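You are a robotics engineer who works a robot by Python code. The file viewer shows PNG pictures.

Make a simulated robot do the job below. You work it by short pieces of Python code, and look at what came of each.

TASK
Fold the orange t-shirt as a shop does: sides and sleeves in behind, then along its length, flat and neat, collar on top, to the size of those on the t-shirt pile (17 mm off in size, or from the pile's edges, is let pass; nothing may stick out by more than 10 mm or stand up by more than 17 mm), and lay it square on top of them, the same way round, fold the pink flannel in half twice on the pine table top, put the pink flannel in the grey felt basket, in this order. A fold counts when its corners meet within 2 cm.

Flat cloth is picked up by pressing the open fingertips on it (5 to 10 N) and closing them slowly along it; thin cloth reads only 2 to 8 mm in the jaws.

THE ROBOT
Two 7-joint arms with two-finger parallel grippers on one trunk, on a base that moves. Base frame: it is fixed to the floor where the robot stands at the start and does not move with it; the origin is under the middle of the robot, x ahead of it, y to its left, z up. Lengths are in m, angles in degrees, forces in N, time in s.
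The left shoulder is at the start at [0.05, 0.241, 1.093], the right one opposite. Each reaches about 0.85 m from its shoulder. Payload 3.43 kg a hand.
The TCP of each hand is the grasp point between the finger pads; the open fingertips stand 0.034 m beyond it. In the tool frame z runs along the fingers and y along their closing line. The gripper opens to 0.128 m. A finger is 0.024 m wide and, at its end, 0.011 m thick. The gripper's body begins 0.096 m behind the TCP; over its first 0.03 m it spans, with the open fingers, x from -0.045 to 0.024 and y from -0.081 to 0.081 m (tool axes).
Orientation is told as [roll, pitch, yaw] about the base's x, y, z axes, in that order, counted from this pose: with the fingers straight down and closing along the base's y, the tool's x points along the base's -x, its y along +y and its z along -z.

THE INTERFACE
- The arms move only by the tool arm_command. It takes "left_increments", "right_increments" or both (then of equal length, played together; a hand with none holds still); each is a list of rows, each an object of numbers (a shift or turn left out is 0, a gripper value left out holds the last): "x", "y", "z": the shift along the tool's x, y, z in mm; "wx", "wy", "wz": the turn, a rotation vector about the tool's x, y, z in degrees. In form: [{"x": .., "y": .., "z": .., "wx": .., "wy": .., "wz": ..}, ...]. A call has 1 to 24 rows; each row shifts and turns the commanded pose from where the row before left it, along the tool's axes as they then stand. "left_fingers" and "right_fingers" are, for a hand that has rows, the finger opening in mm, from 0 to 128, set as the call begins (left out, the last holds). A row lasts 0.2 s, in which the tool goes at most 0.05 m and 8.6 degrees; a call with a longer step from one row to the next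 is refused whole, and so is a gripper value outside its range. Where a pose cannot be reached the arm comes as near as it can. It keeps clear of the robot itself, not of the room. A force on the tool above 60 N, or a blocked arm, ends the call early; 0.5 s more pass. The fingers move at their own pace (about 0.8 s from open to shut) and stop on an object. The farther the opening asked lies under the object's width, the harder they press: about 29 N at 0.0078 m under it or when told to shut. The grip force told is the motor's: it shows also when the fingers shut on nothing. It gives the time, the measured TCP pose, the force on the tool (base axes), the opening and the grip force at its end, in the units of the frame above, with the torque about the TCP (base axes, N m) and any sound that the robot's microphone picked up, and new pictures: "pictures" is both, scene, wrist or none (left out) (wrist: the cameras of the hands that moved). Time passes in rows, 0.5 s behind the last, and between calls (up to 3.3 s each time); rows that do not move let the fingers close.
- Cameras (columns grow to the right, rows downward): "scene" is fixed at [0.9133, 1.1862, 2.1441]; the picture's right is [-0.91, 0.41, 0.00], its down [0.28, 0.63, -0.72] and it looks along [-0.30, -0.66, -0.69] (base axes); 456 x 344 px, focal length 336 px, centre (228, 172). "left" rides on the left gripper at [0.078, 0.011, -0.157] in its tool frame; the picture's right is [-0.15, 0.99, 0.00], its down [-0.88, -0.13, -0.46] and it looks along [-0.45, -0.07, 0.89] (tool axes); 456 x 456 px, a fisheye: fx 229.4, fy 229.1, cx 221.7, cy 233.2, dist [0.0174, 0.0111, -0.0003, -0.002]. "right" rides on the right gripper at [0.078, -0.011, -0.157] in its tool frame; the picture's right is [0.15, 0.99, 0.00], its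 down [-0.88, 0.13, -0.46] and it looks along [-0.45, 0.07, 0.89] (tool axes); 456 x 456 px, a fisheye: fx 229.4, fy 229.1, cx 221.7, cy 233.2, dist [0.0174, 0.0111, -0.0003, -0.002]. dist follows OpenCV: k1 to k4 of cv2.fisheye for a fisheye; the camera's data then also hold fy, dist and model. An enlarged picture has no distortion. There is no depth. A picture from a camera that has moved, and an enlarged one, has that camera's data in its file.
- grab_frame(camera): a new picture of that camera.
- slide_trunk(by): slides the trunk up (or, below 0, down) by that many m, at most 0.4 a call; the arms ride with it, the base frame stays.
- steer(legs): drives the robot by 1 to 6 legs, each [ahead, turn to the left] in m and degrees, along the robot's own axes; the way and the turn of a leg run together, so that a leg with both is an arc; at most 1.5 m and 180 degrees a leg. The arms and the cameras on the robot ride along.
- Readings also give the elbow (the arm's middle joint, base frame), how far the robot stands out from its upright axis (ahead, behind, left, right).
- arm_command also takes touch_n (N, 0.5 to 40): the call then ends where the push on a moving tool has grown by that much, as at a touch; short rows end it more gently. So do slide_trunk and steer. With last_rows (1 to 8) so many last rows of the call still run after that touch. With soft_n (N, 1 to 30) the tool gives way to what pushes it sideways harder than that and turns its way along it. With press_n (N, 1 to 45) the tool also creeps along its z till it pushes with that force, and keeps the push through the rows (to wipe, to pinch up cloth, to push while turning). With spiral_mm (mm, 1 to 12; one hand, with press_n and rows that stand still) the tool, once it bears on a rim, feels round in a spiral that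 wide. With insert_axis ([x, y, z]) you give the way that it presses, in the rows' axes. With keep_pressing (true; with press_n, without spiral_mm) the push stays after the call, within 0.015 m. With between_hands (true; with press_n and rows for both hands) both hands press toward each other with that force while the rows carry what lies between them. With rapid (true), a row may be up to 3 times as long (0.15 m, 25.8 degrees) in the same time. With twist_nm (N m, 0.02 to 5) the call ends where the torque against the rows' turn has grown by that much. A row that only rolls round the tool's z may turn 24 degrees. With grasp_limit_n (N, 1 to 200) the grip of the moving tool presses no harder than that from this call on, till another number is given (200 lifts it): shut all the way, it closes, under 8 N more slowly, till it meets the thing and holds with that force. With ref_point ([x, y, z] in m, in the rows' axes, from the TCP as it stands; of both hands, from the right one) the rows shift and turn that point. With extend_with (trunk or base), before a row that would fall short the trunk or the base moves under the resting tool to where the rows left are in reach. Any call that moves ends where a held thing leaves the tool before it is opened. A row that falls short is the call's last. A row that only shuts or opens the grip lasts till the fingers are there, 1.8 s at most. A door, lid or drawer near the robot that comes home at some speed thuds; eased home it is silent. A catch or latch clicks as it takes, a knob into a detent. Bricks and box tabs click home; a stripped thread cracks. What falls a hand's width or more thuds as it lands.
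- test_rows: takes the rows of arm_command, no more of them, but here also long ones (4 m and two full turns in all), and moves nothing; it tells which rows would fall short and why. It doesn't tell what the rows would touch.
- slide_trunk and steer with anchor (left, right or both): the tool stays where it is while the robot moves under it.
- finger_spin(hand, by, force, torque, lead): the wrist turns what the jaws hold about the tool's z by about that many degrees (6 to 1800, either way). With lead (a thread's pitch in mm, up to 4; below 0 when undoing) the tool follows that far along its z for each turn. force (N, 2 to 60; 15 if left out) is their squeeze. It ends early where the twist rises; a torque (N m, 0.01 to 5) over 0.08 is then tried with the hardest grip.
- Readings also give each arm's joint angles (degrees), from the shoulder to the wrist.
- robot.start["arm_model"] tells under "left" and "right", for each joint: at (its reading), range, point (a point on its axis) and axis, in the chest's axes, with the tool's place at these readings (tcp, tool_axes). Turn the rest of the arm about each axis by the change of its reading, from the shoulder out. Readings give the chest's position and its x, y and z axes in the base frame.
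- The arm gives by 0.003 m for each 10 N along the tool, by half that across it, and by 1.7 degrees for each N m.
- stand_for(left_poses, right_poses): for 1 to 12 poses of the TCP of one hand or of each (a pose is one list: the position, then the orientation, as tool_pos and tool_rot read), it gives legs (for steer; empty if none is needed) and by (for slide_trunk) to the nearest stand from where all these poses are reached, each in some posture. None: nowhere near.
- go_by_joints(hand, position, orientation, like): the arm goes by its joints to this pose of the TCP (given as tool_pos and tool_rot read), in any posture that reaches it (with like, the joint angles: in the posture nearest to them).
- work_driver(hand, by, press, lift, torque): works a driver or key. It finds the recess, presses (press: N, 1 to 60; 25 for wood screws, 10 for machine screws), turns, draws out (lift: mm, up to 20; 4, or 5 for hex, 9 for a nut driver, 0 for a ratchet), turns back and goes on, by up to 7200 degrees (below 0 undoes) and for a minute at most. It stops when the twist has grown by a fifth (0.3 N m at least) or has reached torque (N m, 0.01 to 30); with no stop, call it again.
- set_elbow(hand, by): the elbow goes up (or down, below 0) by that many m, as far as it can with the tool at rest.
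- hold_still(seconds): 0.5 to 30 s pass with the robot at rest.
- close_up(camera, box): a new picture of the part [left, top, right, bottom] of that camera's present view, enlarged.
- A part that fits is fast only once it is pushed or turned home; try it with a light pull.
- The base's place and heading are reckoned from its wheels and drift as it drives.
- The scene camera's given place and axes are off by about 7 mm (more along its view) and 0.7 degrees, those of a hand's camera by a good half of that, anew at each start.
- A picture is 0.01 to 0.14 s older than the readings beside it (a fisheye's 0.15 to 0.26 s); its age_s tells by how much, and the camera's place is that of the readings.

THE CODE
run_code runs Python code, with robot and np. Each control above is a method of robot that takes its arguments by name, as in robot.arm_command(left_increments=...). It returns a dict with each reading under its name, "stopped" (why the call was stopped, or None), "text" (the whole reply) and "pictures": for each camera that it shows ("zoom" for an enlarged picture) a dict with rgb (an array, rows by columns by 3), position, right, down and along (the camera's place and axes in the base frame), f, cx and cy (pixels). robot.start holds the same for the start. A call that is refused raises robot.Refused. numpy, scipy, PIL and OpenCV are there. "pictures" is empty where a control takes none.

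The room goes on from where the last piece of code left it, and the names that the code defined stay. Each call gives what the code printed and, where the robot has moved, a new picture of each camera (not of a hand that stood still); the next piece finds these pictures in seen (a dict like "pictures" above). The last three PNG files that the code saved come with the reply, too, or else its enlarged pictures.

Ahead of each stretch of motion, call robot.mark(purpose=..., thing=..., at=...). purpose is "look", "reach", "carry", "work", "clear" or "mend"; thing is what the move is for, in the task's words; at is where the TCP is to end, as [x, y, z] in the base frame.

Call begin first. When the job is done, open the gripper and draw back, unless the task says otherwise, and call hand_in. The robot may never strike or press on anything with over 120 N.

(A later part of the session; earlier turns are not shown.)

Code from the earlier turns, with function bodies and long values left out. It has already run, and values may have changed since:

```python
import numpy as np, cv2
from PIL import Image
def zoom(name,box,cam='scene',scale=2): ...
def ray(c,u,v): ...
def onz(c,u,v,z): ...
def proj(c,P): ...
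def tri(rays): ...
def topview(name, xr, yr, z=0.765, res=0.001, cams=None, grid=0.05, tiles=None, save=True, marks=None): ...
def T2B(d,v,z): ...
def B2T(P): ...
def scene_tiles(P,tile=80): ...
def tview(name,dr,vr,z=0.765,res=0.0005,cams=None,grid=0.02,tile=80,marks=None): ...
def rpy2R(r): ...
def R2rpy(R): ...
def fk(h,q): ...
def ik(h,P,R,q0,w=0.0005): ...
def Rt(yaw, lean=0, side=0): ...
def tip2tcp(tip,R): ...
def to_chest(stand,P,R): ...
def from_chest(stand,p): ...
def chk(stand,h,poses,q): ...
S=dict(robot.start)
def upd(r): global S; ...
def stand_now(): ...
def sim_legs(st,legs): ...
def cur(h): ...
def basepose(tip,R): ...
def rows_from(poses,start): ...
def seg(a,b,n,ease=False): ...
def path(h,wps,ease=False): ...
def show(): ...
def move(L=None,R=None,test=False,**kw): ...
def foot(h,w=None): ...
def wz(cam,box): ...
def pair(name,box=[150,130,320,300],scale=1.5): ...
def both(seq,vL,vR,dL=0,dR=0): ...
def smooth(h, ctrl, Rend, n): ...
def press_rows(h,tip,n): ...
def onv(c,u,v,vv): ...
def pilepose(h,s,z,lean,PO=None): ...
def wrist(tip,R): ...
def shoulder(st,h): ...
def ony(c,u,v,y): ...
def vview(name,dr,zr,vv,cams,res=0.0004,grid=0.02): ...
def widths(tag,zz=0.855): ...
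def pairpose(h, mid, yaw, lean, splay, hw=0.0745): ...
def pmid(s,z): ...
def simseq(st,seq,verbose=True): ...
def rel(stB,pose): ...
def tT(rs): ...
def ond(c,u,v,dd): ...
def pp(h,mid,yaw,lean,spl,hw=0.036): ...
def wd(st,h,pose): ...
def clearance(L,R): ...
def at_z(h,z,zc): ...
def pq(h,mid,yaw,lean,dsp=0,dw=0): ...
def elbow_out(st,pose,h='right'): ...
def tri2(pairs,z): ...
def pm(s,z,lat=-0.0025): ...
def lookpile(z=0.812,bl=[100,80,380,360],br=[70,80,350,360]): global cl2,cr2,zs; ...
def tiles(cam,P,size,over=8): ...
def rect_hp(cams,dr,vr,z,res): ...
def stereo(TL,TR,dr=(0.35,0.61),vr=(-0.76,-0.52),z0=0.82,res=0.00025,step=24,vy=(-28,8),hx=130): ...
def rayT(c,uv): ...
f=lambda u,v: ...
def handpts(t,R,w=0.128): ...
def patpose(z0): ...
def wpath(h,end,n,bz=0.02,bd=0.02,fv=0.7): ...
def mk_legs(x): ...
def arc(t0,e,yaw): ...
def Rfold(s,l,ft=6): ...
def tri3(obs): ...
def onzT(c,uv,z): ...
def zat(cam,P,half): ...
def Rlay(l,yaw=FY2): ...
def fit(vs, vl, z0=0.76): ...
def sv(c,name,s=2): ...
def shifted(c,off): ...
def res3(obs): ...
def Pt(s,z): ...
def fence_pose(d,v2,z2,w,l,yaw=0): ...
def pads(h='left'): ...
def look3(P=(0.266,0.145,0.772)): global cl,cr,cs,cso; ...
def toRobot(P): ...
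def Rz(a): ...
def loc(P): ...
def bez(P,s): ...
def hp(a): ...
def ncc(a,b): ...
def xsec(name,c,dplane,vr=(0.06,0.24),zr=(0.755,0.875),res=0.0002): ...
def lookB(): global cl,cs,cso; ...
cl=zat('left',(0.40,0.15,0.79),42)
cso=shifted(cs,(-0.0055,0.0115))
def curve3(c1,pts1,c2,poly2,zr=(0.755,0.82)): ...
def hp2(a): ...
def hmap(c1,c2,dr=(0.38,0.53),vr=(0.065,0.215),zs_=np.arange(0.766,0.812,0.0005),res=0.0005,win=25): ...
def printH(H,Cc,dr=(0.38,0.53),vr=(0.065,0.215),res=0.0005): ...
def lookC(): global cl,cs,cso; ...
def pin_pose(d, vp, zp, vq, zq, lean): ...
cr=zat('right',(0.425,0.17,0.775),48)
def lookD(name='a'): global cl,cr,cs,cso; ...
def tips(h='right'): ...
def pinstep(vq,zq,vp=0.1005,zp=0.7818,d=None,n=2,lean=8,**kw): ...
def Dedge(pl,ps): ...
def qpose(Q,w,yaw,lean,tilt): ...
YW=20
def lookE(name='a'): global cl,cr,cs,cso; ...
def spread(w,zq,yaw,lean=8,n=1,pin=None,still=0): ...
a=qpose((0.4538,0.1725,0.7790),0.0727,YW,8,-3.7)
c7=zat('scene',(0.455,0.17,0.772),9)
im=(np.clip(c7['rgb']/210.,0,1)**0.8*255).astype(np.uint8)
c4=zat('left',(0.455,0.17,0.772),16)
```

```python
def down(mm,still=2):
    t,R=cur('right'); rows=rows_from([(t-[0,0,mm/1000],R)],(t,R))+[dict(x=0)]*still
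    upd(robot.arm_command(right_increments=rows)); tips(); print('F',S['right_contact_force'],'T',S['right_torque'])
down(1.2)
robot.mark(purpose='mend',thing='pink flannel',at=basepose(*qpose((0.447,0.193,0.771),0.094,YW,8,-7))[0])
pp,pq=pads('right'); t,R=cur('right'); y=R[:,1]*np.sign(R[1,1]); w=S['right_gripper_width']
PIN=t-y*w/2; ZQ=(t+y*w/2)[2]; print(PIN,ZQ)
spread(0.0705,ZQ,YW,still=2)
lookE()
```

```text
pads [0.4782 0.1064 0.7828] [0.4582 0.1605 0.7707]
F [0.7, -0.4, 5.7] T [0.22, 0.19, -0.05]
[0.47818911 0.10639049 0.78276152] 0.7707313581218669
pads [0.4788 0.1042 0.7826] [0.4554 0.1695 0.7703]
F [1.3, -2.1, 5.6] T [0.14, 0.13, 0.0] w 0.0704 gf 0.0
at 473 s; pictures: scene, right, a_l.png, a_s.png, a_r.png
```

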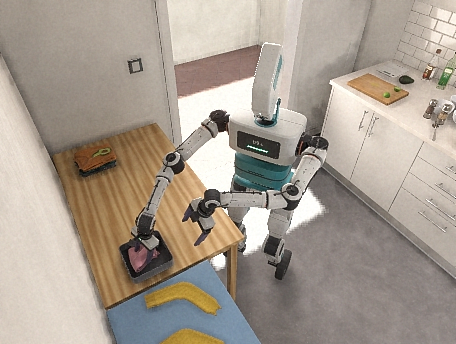

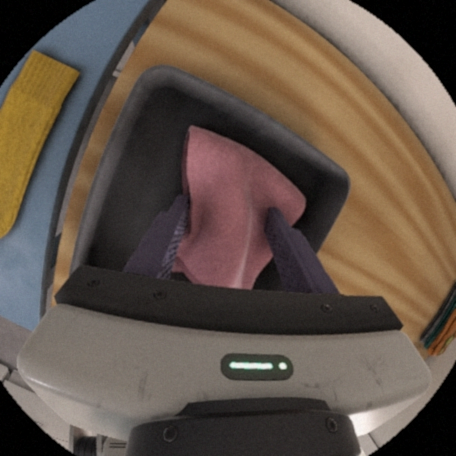

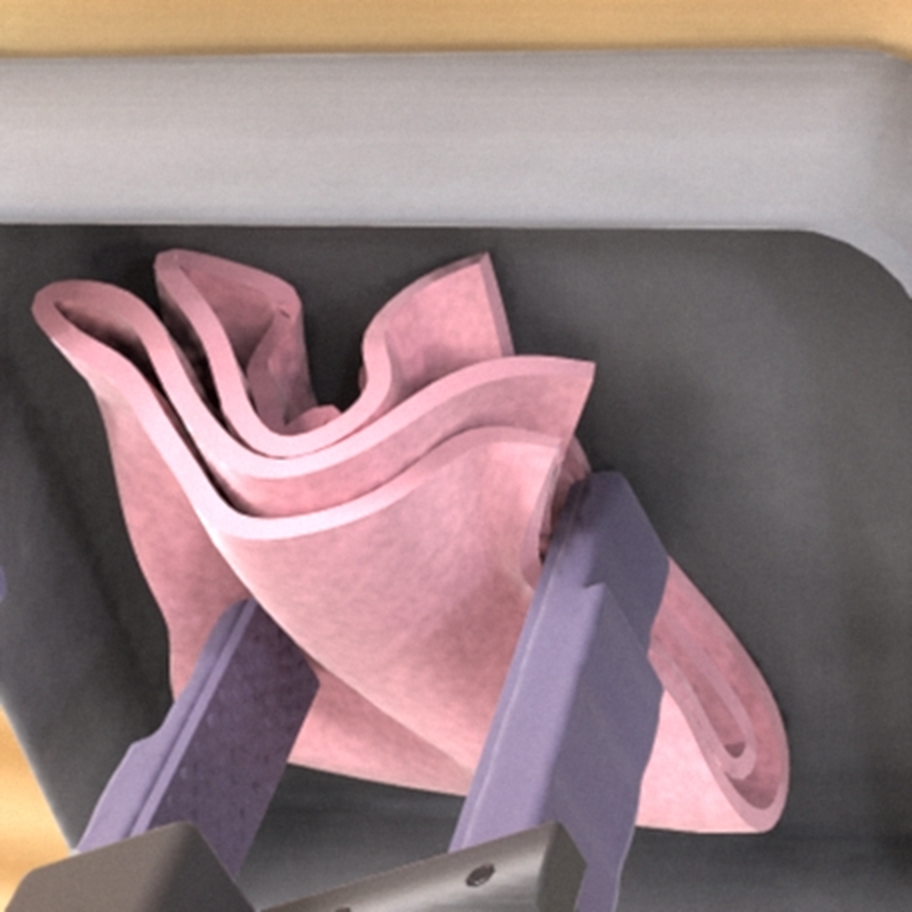

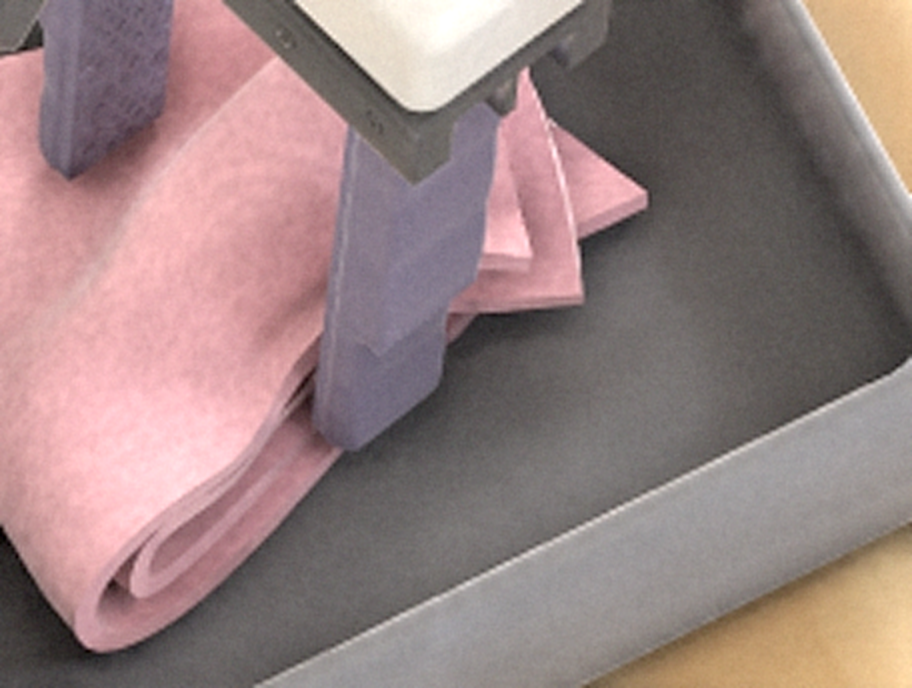

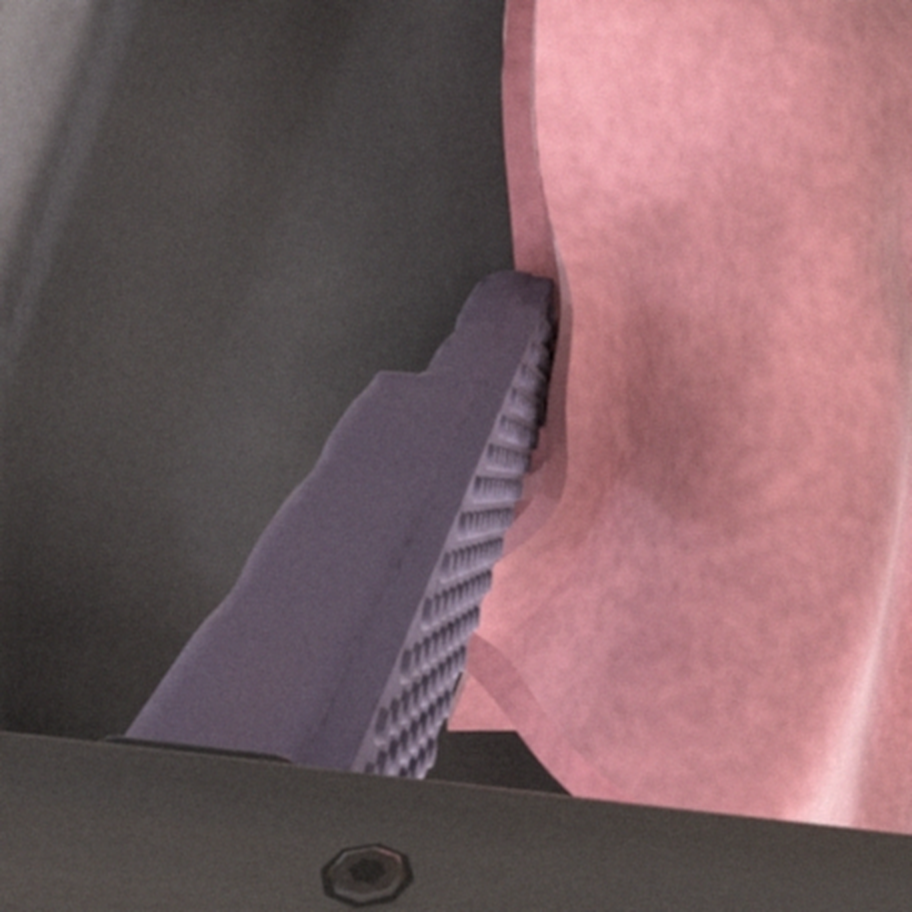

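```python
PIN=np.array([0.4785,0.1055,0.7826]); ZQ=0.7703
spread(0.0815,ZQ,19,still=0)
spread(0.0925,ZQ,17.5,still=2)
lookE()
```

```text
pads [0.4786 0.1049 0.7823] [0.4525 0.1801 0.7701]
F [2.0, -3.5, 5.9] T [0.11, 0.24, 0.05] w 0.0806 gf 0.2
pads [0.4776 0.1071 0.7824] [0.4497 0.1942 0.7702]
F [0.1, -2.3, 5.3] T [0.28, 0.09, 0.12] w 0.0923 gf 0.1
at 474 s; pictures: scene, right, a_l.png, a_s.png, a_r.png
```

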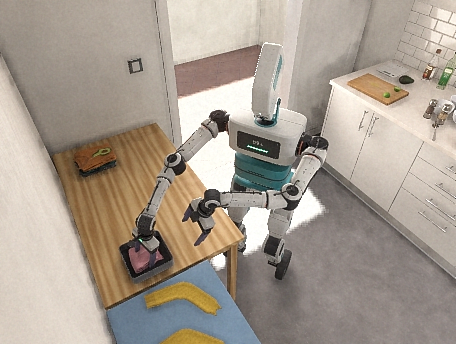

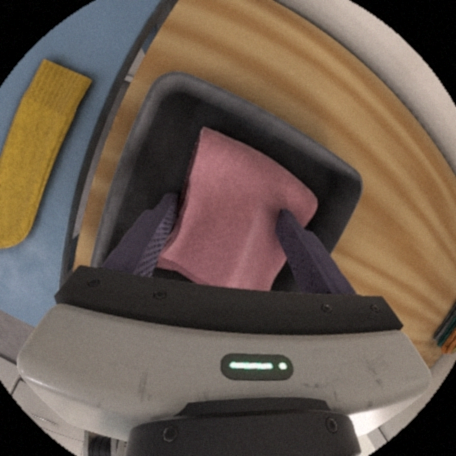

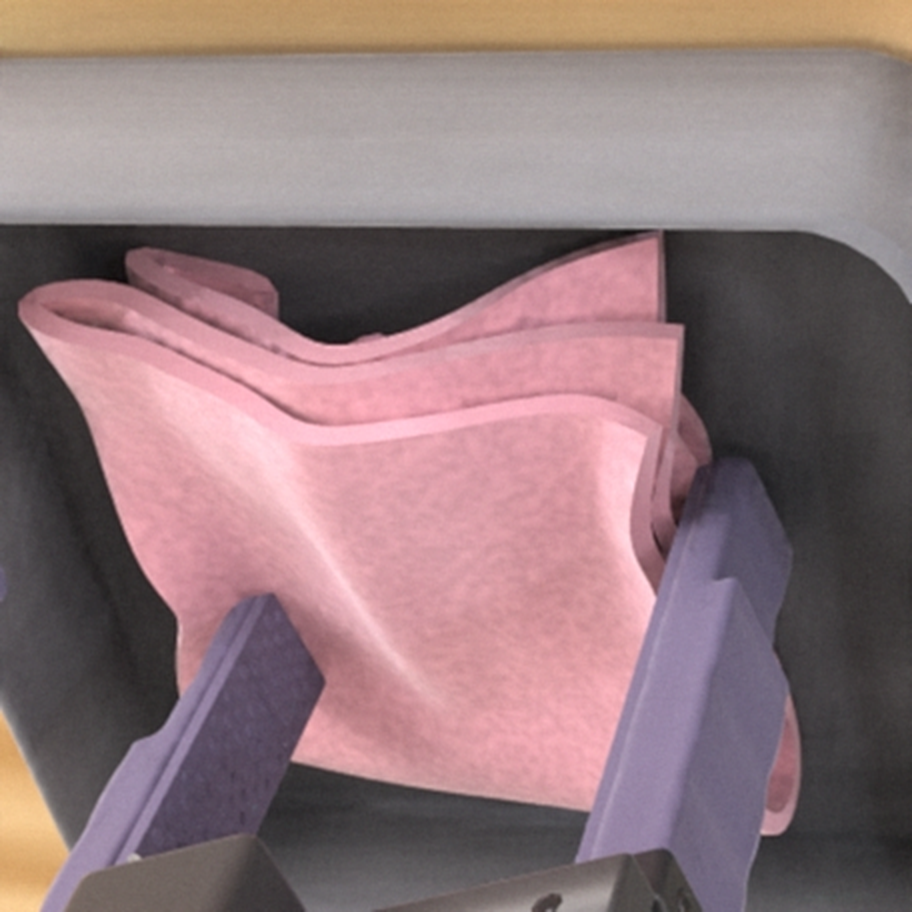

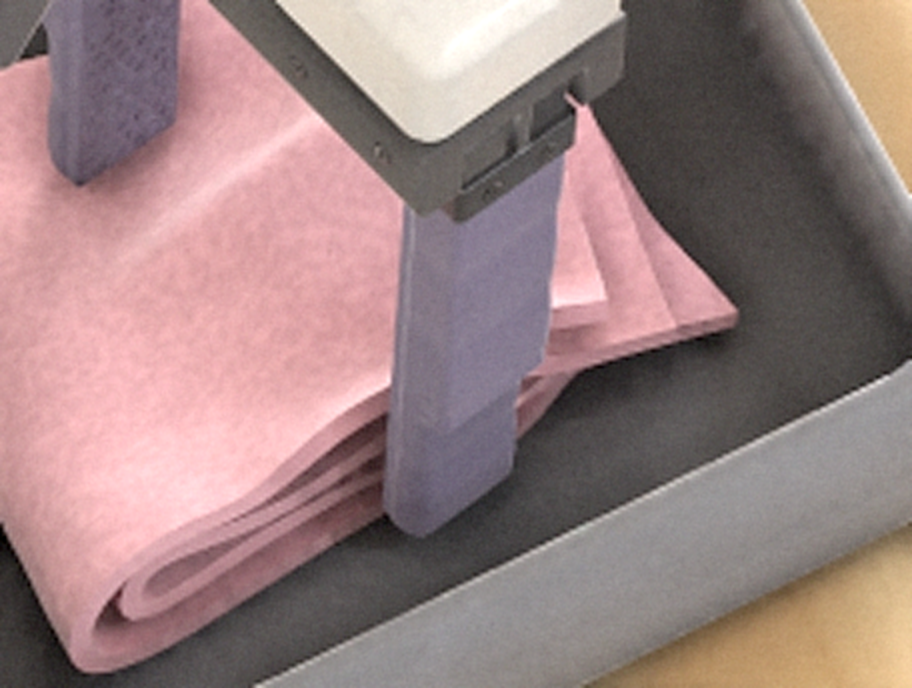

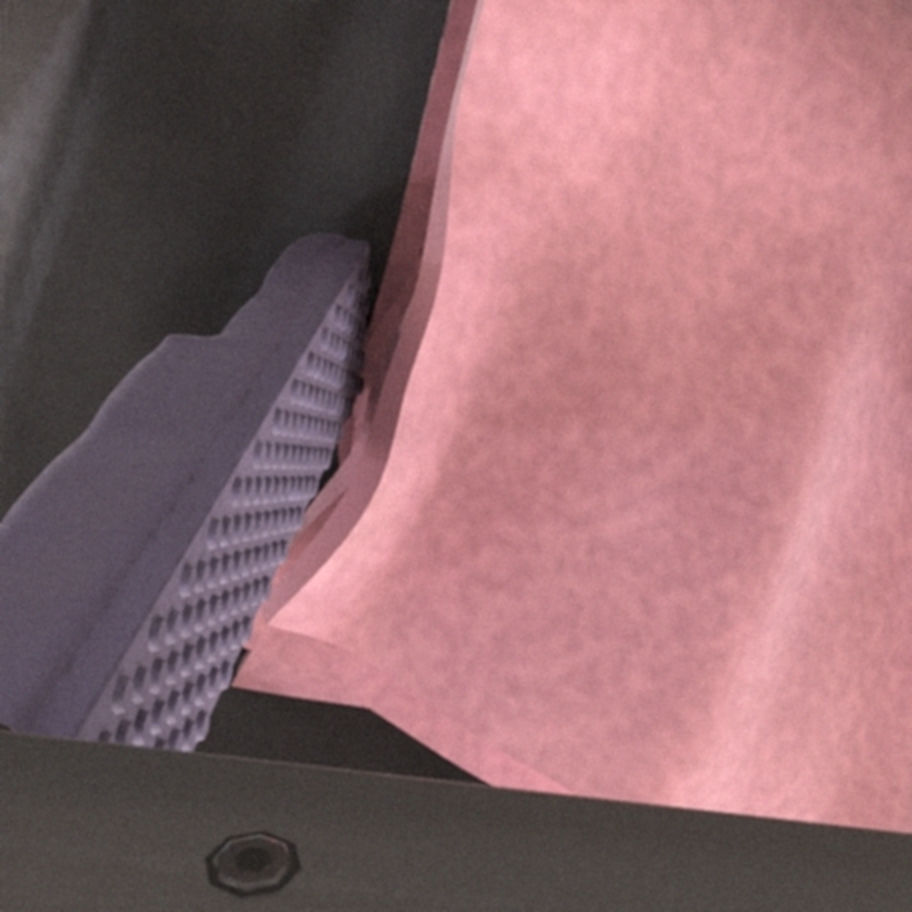

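```python
c4=zat('left',(0.42,0.185,0.775),17); sv(c4,'b_l')
c7=zat('right',(0.43,0.19,0.772),36); im=(np.clip(c7['rgb']/220.,0,1)**0.7*255).astype(np.uint8); Image.fromarray(im).resize((912,912),Image.LANCZOS).save('b_r.png')
c6=zat('scene',(0.42,0.185,0.772),9); c6o=shifted(c6,(-0.0055,0.0165)); im=(np.clip(c6['rgb']/210.,0,1)**0.8*255).astype(np.uint8); Image.fromarray(im).resize((912,688),Image.LANCZOS).save('b_s.png')
for uv in [(681,395),(700,425),(711,455),(790,700),(800,750)]: print('D',np.round(onzT(cl,uv,0.767),4))
for uv in [(575,375),(545,410),(518,440),(385,515),(300,570),(200,630)]: print('Ds',np.round(onzT(cso,uv,0.7645),4))
for uv in [(450,0),(425,110),(400,220),(375,310),(362,380),(335,460)]: print('Dr',np.round(onzT(cr,uv,0.768),4))
print('A',res3([(cl,(645,434)),(cr,(270,627))]),'B',res3([(cl,(680,338)),(cso,(675,328))]),'C',res3([(cl,(660,235)),(cso,(737,315))]))
```

```text
D [0.4208 0.1889 0.767 ]
D [0.4276 0.1916 0.767 ]
D [0.4348 0.1929 0.767 ]
D [0.4987 0.2018 0.767 ]
D [0.5134 0.2026 0.767 ]
Ds [0.416  0.1851 0.7645]
Ds [0.424  0.1894 0.7645]
Ds [0.4311 0.1928 0.7645]
Ds [0.4593 0.1949 0.7645]
Ds [0.4777 0.1976 0.7645]
Ds [0.4988 0.1998 0.7645]
Dr [0.4971 0.201  0.768 ]
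Dr [0.4818 0.1983 0.768 ]
Dr [0.4658 0.1955 0.768 ]
Dr [0.4519 0.1936 0.768 ]
Dr [0.441  0.1913 0.768 ]
Dr [0.4274 0.1902 0.768 ]
A (array([0.4087, 0.1906, 0.7921]), array([0.0006, 0.0006])) B (array([0.3971, 0.1951, 0.7798]), array([0.0004, 0.0004])) C (array([0.384 , 0.1907, 0.7682]), array([0.0007, 0.0007]))
at 474 s; pictures: b_l.png, b_r.png, b_s.png
```

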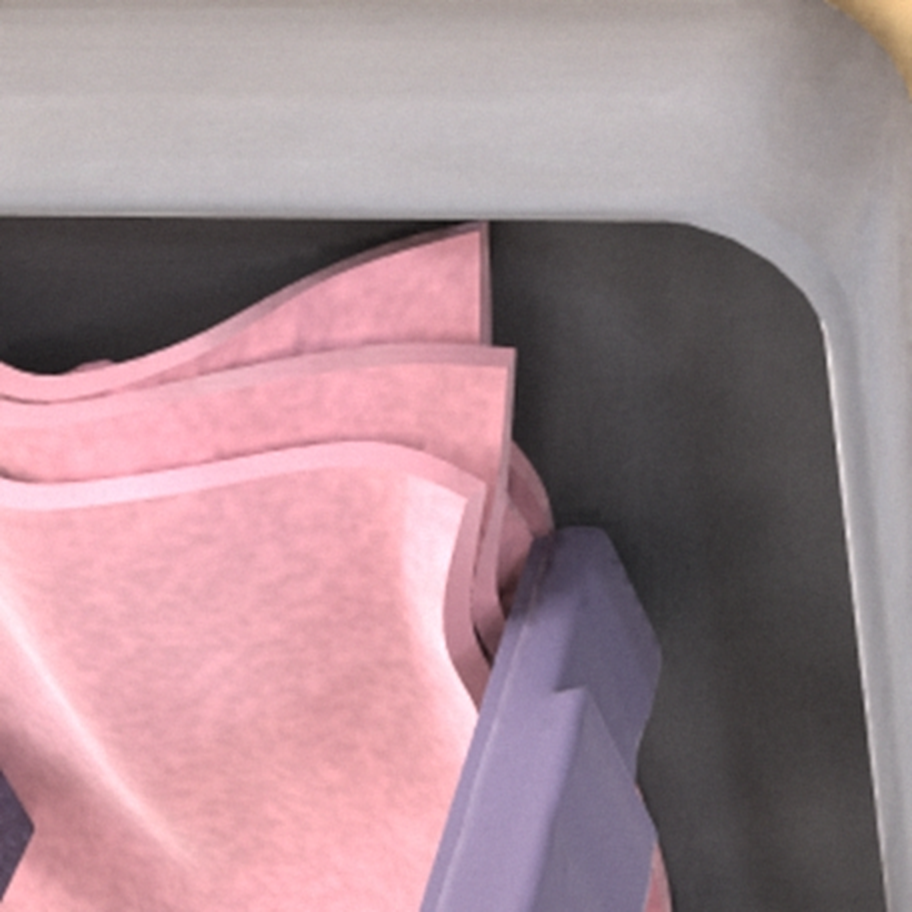

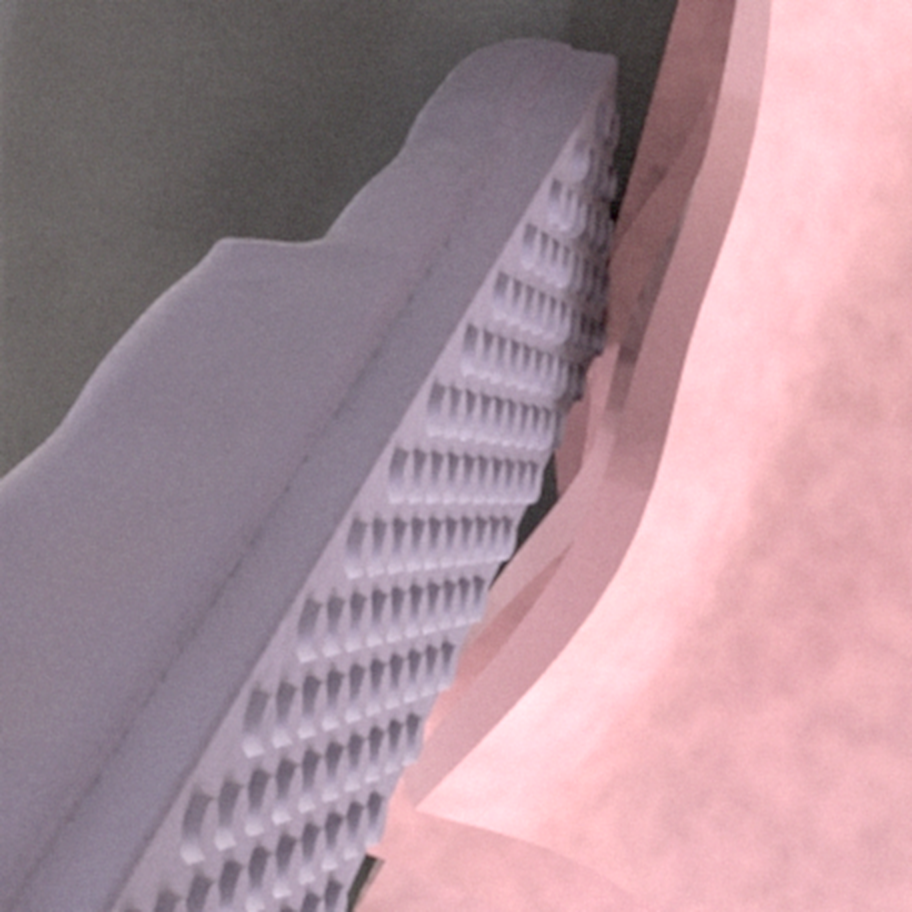

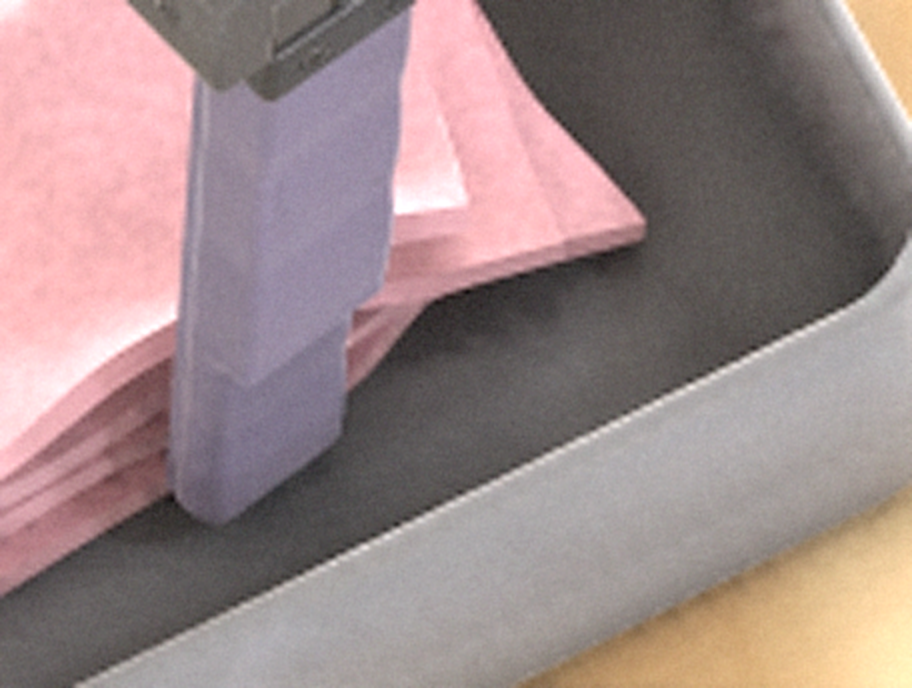

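```python
PIN=np.array([0.4776,0.1071,0.7808])
spread(0.0923,0.7698,17.5,still=0)
spread(0.1005,0.7698,17,still=2)
lookE()
```

```text
pads [0.4777 0.1076 0.7812] [0.4504 0.1951 0.7702]
F [-1.5, -2.7, 5.8] T [0.26, 0.04, 0.23] w 0.0923 gf 0.1
pads [0.4783 0.1074 0.7789] [0.4491 0.2031 0.768 ]
F [1.0, -1.8, 2.5] T [0.14, 0.04, 0.1] w 0.1006 gf 0.2
at 475 s; pictures: scene, right, a_l.png, a_s.png, a_r.png
```

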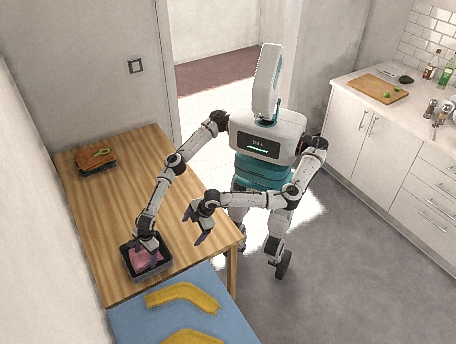

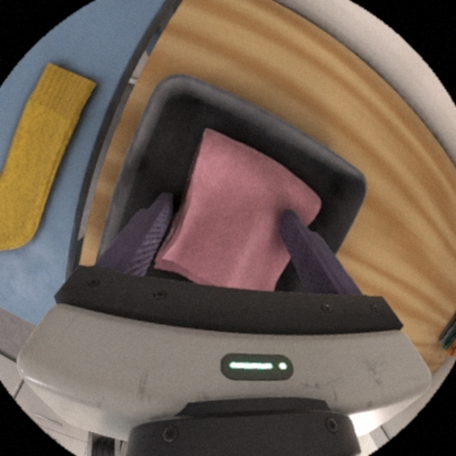

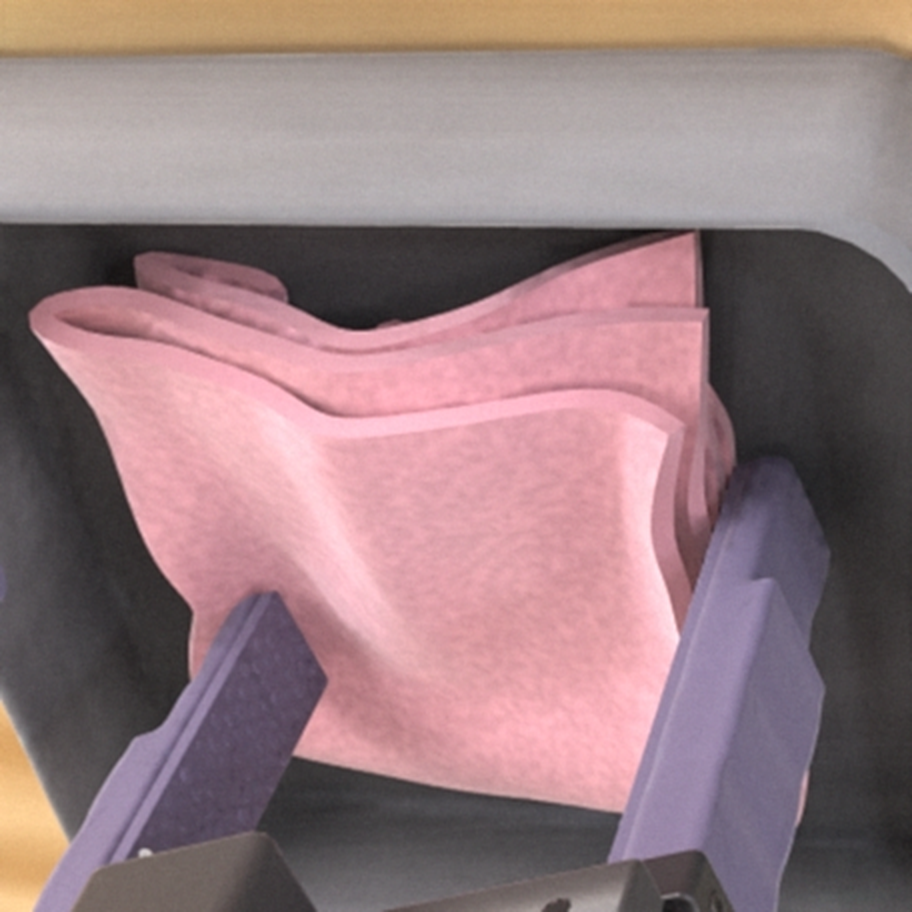

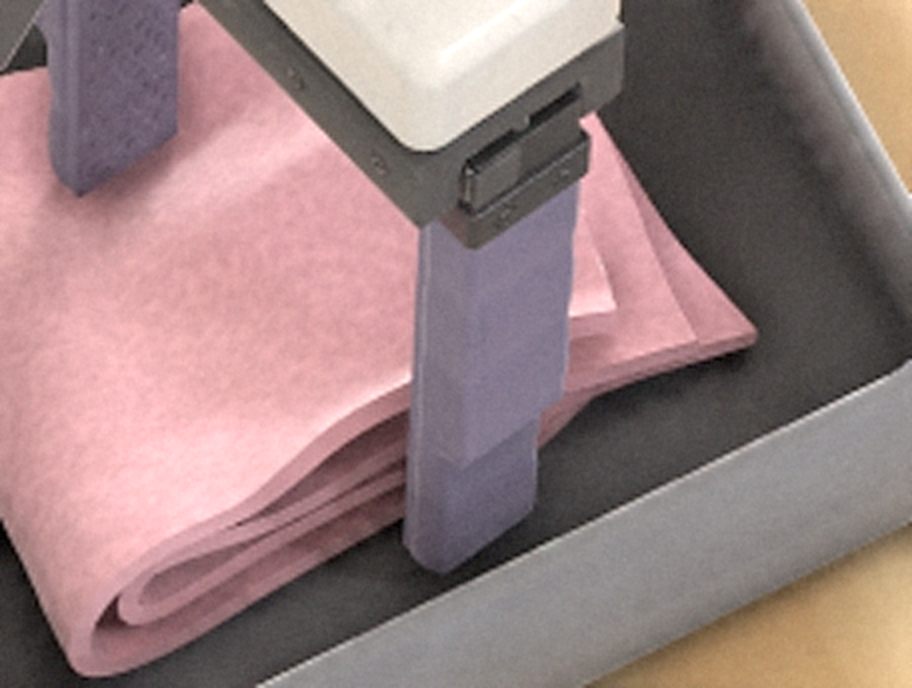

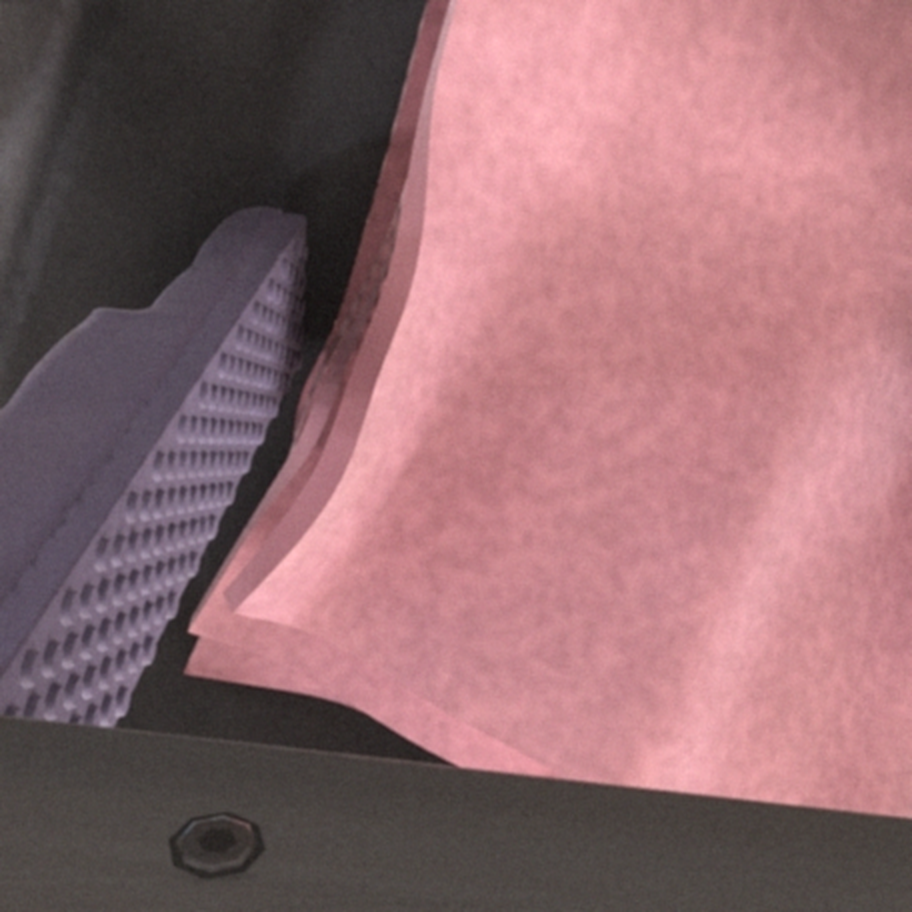

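```python
for uv in [(710,385),(725,410),(735,440)]: print('D',np.round(onzT(cl,uv,0.767),4))
robot.mark(purpose='mend',thing='pink flannel',at=basepose(*qpose((0.416,0.209,0.769),0.108,15,5,-7))[0])
PIN=np.array([0.4783,0.1074,0.7835])
spread(0.1085,0.7725,16,still=0)
lookE()
```

```text
D [0.4178 0.1953 0.767 ]
D [0.4234 0.1974 0.767 ]
D [0.4305 0.1985 0.767 ]
pads [0.4775 0.1071 0.7824] [0.4479 0.2109 0.7714]
F [0.2, -1.1, 0.1] T [0.11, -0.05, 0.02] w 0.1085 gf 0.6
at 476 s; pictures: scene, right, a_l.png, a_s.png, a_r.png
```

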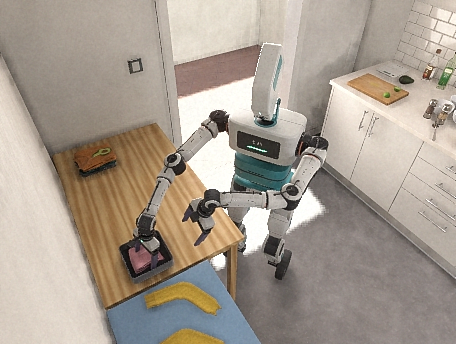

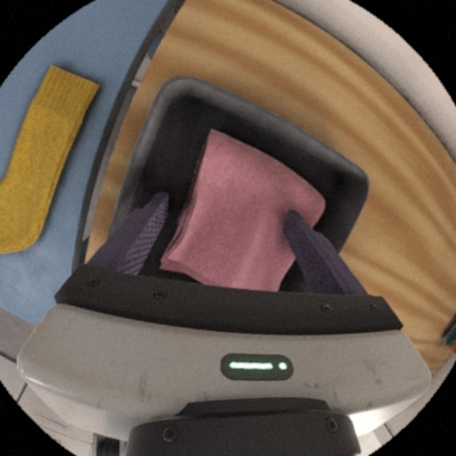

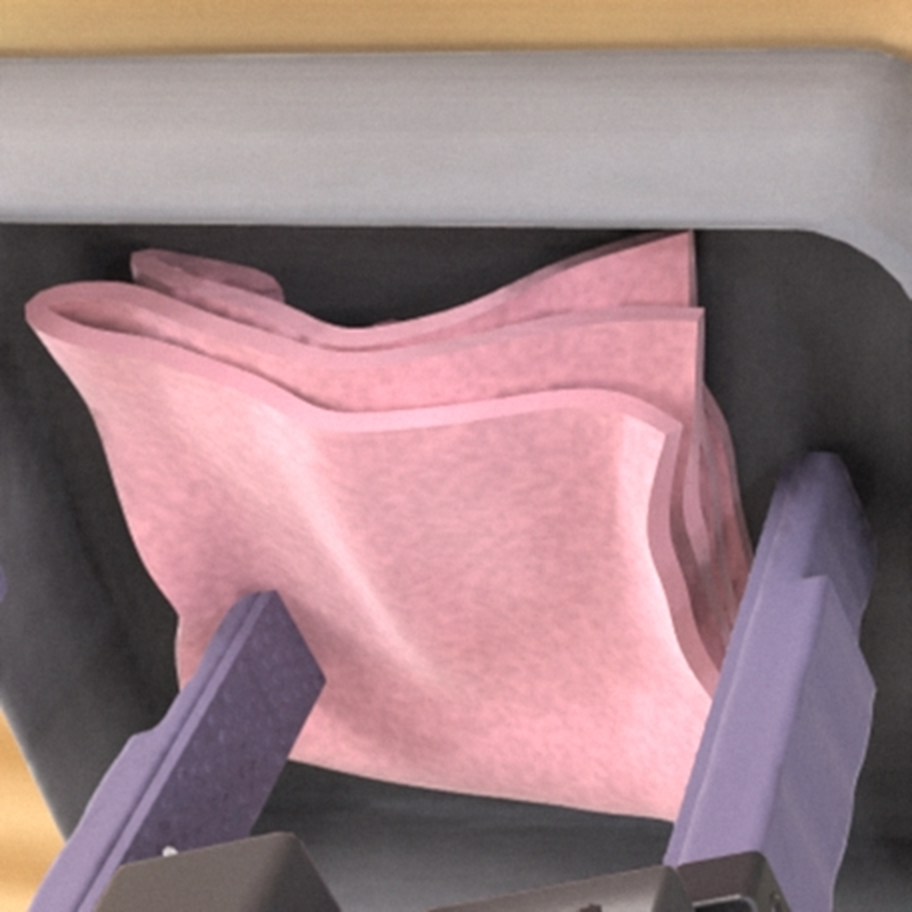

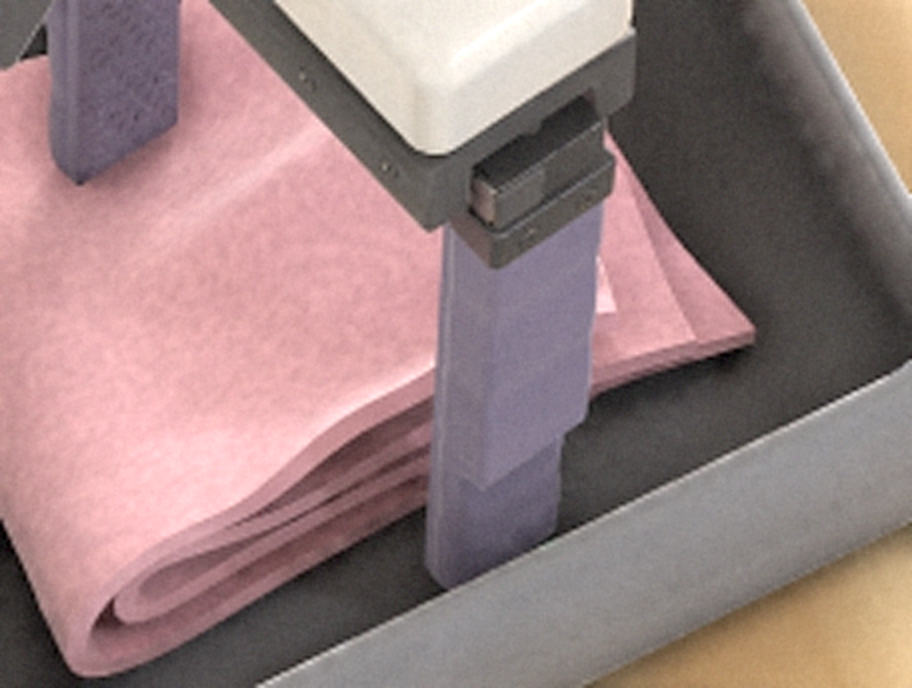

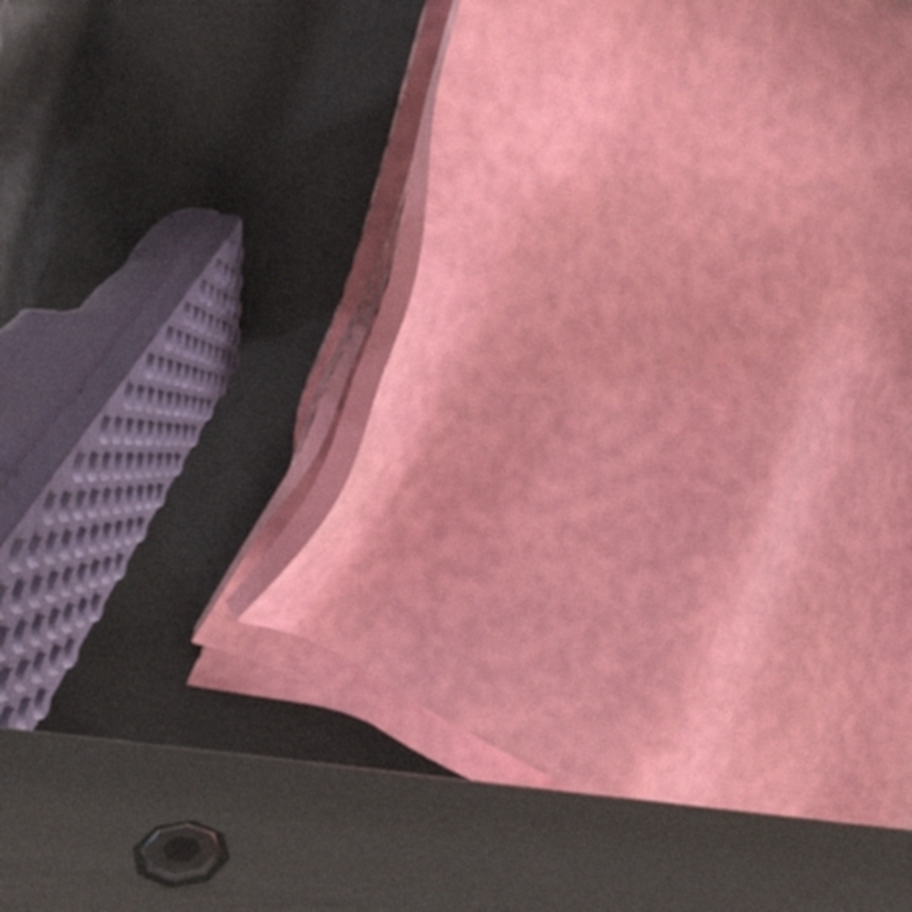

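```python
print('A',res3([(cl,(666,432)),(cr,(238,622))]),'B',res3([(cl,(700,321)),(cr,(193,642))]),'C',res3([(cl,(691,235)),(cr,(188,684))]))
for uv in [(704,382),(720,410),(733,450),(745,520)]: print('D',np.round(onzT(cl,uv,0.767),4))
for uv in [(425,0),(385,160),(345,290),(310,370),(295,430),(292,460)]: print('Dr',np.round(onzT(cr,uv,0.767),4))
c7=zat('right',(0.415,0.19,0.772),30); im=(np.clip(c7['rgb']/220.,0,1)**0.8*255).astype(np.uint8); Image.fromarray(im).resize((912,912),Image.LANCZOS).save('b_r.png')
c4=zat('left',(0.42,0.19,0.775),17); sv(c4,'b_l')
c1=zat('left',(0.44,0.145,0.785),44); c2=zat('right',(0.45,0.145,0.785),95)
H,Cc=hmap(c1,c2); printH(H,Cc)
```

```text
A (array([0.4086, 0.1946, 0.7916]), array([0.0007, 0.0007])) B (array([0.3957, 0.1987, 0.7773]), array([0.0007, 0.0007])) C (array([0.3838, 0.1966, 0.769 ]), array([0.0006, 0.0006]))
D [0.4176 0.1938 0.767 ]
D [0.4239 0.1961 0.767 ]
D [0.4333 0.1974 0.767 ]
D [0.4506 0.1979 0.767 ]
Dr [0.4976 0.2021 0.767 ]
Dr [0.4746 0.199  0.767 ]
Dr [0.4543 0.1974 0.767 ]
Dr [0.4406 0.1978 0.767 ]
Dr [0.4307 0.1965 0.767 ]
Dr [0.4258 0.1952 0.767 ]
      205 195 185 175 165 155 145 135 125 115 105  95  85  75
0.520   . 787 789 778 778 778 777 778 778 778 778 778   . 799
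0.510 794 785   . 786 785 785   .   . 776 784 780   . 806 806
0.500 812   .   . 786 784 784 784 784 784 784 790   . 800 777
0.490   .   .   . 783 783 783 783 782 782 780 778   . 808 785
0.480   .   . 796 782 782 782 784 782 781 779 779   .   .   .
0.470   . 789 790 781 782 782 786 787 782 779 778   .   .   .
0.460 809   . 792 781 782 783 786 790 786 781 779   . 769 789
0.450 812 768 793 782 796 786 786 792 789 782 781 797 792 781
0.440 768 767 794 783 786 781 792 794 793 790 809 783 792 778
0.430 791 787 795 786 776 799 796 796 794 789 811 805 790 777
0.420 794 790 785 784 775   . 797 799 795 791 787 794 785 780
0.410   . 787 790   . 794 792 798 797 794 789 787 781 780 781
0.400 802 781 772 801 775 806 776 784 781 782 779 767 771 770
0.390 766 770 770 771 776 784 785 784 771 772 770 768 768 766
at 476 s; pictures: b_r.png, b_l.png
```

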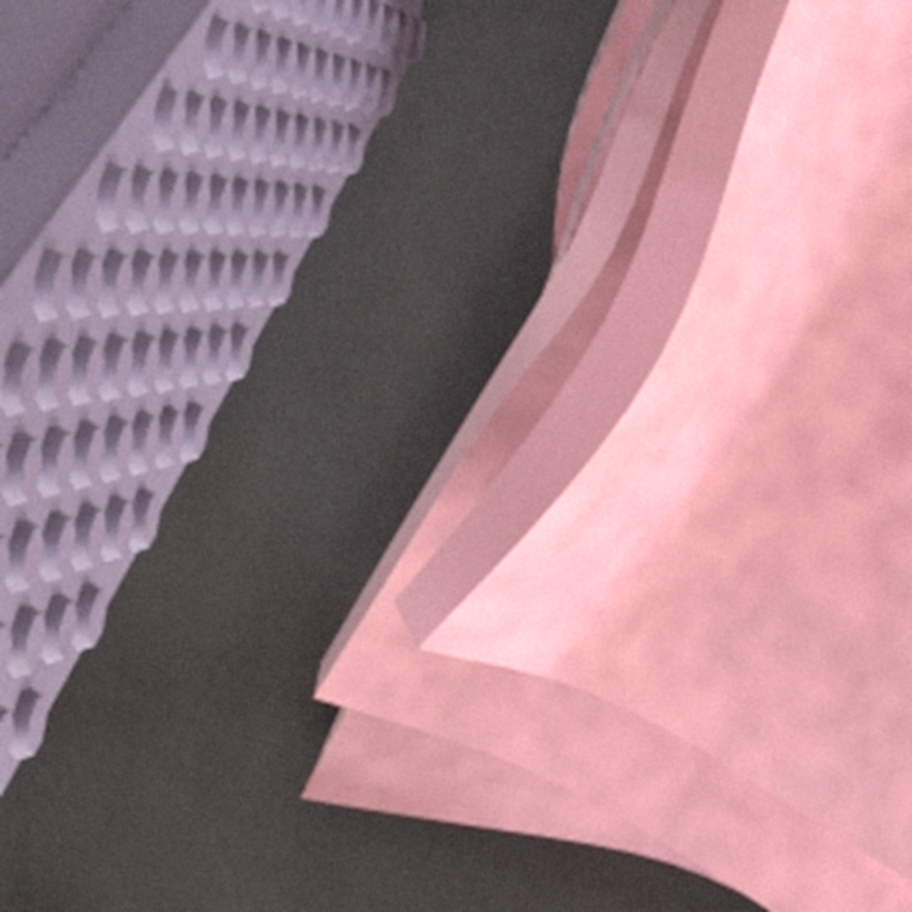

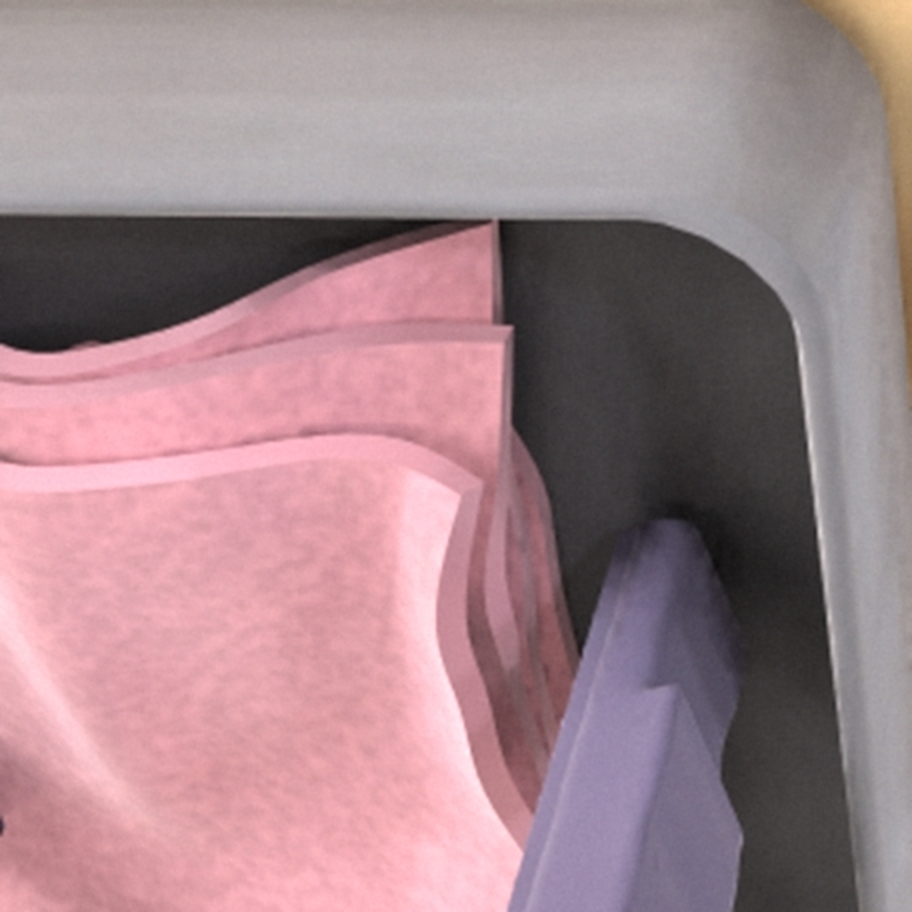

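```python
YW=16; LN=4
a=qpose((0.446,0.2115,0.7845),0.1085,YW,7,-6); b=qpose((0.410,0.210,0.7835),0.1085,YW,LN,-6); c=qpose((0.407,0.2085,0.7695),0.1085,YW,LN,-6.8)
print([round(wd(stand_now(),'right',p),3) for p in (a,b,c)],clearance([cur('left')],[c]))
P=path('right',[(*a,1),(*b,3),(*c,3)]); P+=[P[-1]]
move(R=P,test=True)
robot.mark(purpose='mend',thing='pink flannel',at=basepose(*qpose((0.415,0.181,0.77),0.08,YW,LN,-8))[0])
move(R=P); tips()
t,R=cur('right'); y=R[:,1]*np.sign(R[1,1]); PIN=t-y*S['right_gripper_width']/2; PIN[2]=0.7815; print(PIN)
spread(0.0985,0.7690,YW,lean=LN,n=2)
spread(0.0895,0.7738,YW,lean=LN,n=2)
lookD()
```

```text
[np.float64(0.602), np.float64(0.584), np.float64(0.585)] [0.055]
every row is in reach
["right joints allow a turn about the tool's z of: [320.0, -30.0]", 'stops so far: 1']
left tip [0.2622 0.2503 0.955 ] rpy [-17.5 -15.2   5. ] w 0.1096 gf 0.1 F [-0.4, 0.5, 1.4] q [85.9, 0.4, -81.5, 62.1, 89.7, -73.6, 28.9] elb [-0.088  0.443  1.177]
right tip [0.4214 0.1569 0.7767] rpy [   6.9    4.2 -163. ] w 0.1085 gf 0.1 F [-0.2, 0.3, 2.0] q [71.8, 22.8, -81.4, 42.6, 69.4, -79.6, -141.3] elb [ 0.204 -0.042  1.108]
stand [-0.262  0.058 33.9    1.196] clock 477.7
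pads [0.4367 0.1053 0.7832] [0.4061 0.2086 0.7702]
[0.4367195  0.10529481 0.7815    ]
pads [0.4363 0.1052 0.7814] [0.4103 0.1991 0.7687]
F [0.2, 0.1, 1.8] T [0.01, 0.06, -0.02] w 0.0983 gf 0.1
pads [0.4368 0.1062 0.7813] [0.4123 0.1898 0.7738]
F [0.5, -1.2, 2.5] T [0.17, 0.11, -0.03] w 0.0875 gf 0.2
at 480 s; pictures: scene, right, a_l.png, a_s.png, a_r.png
```

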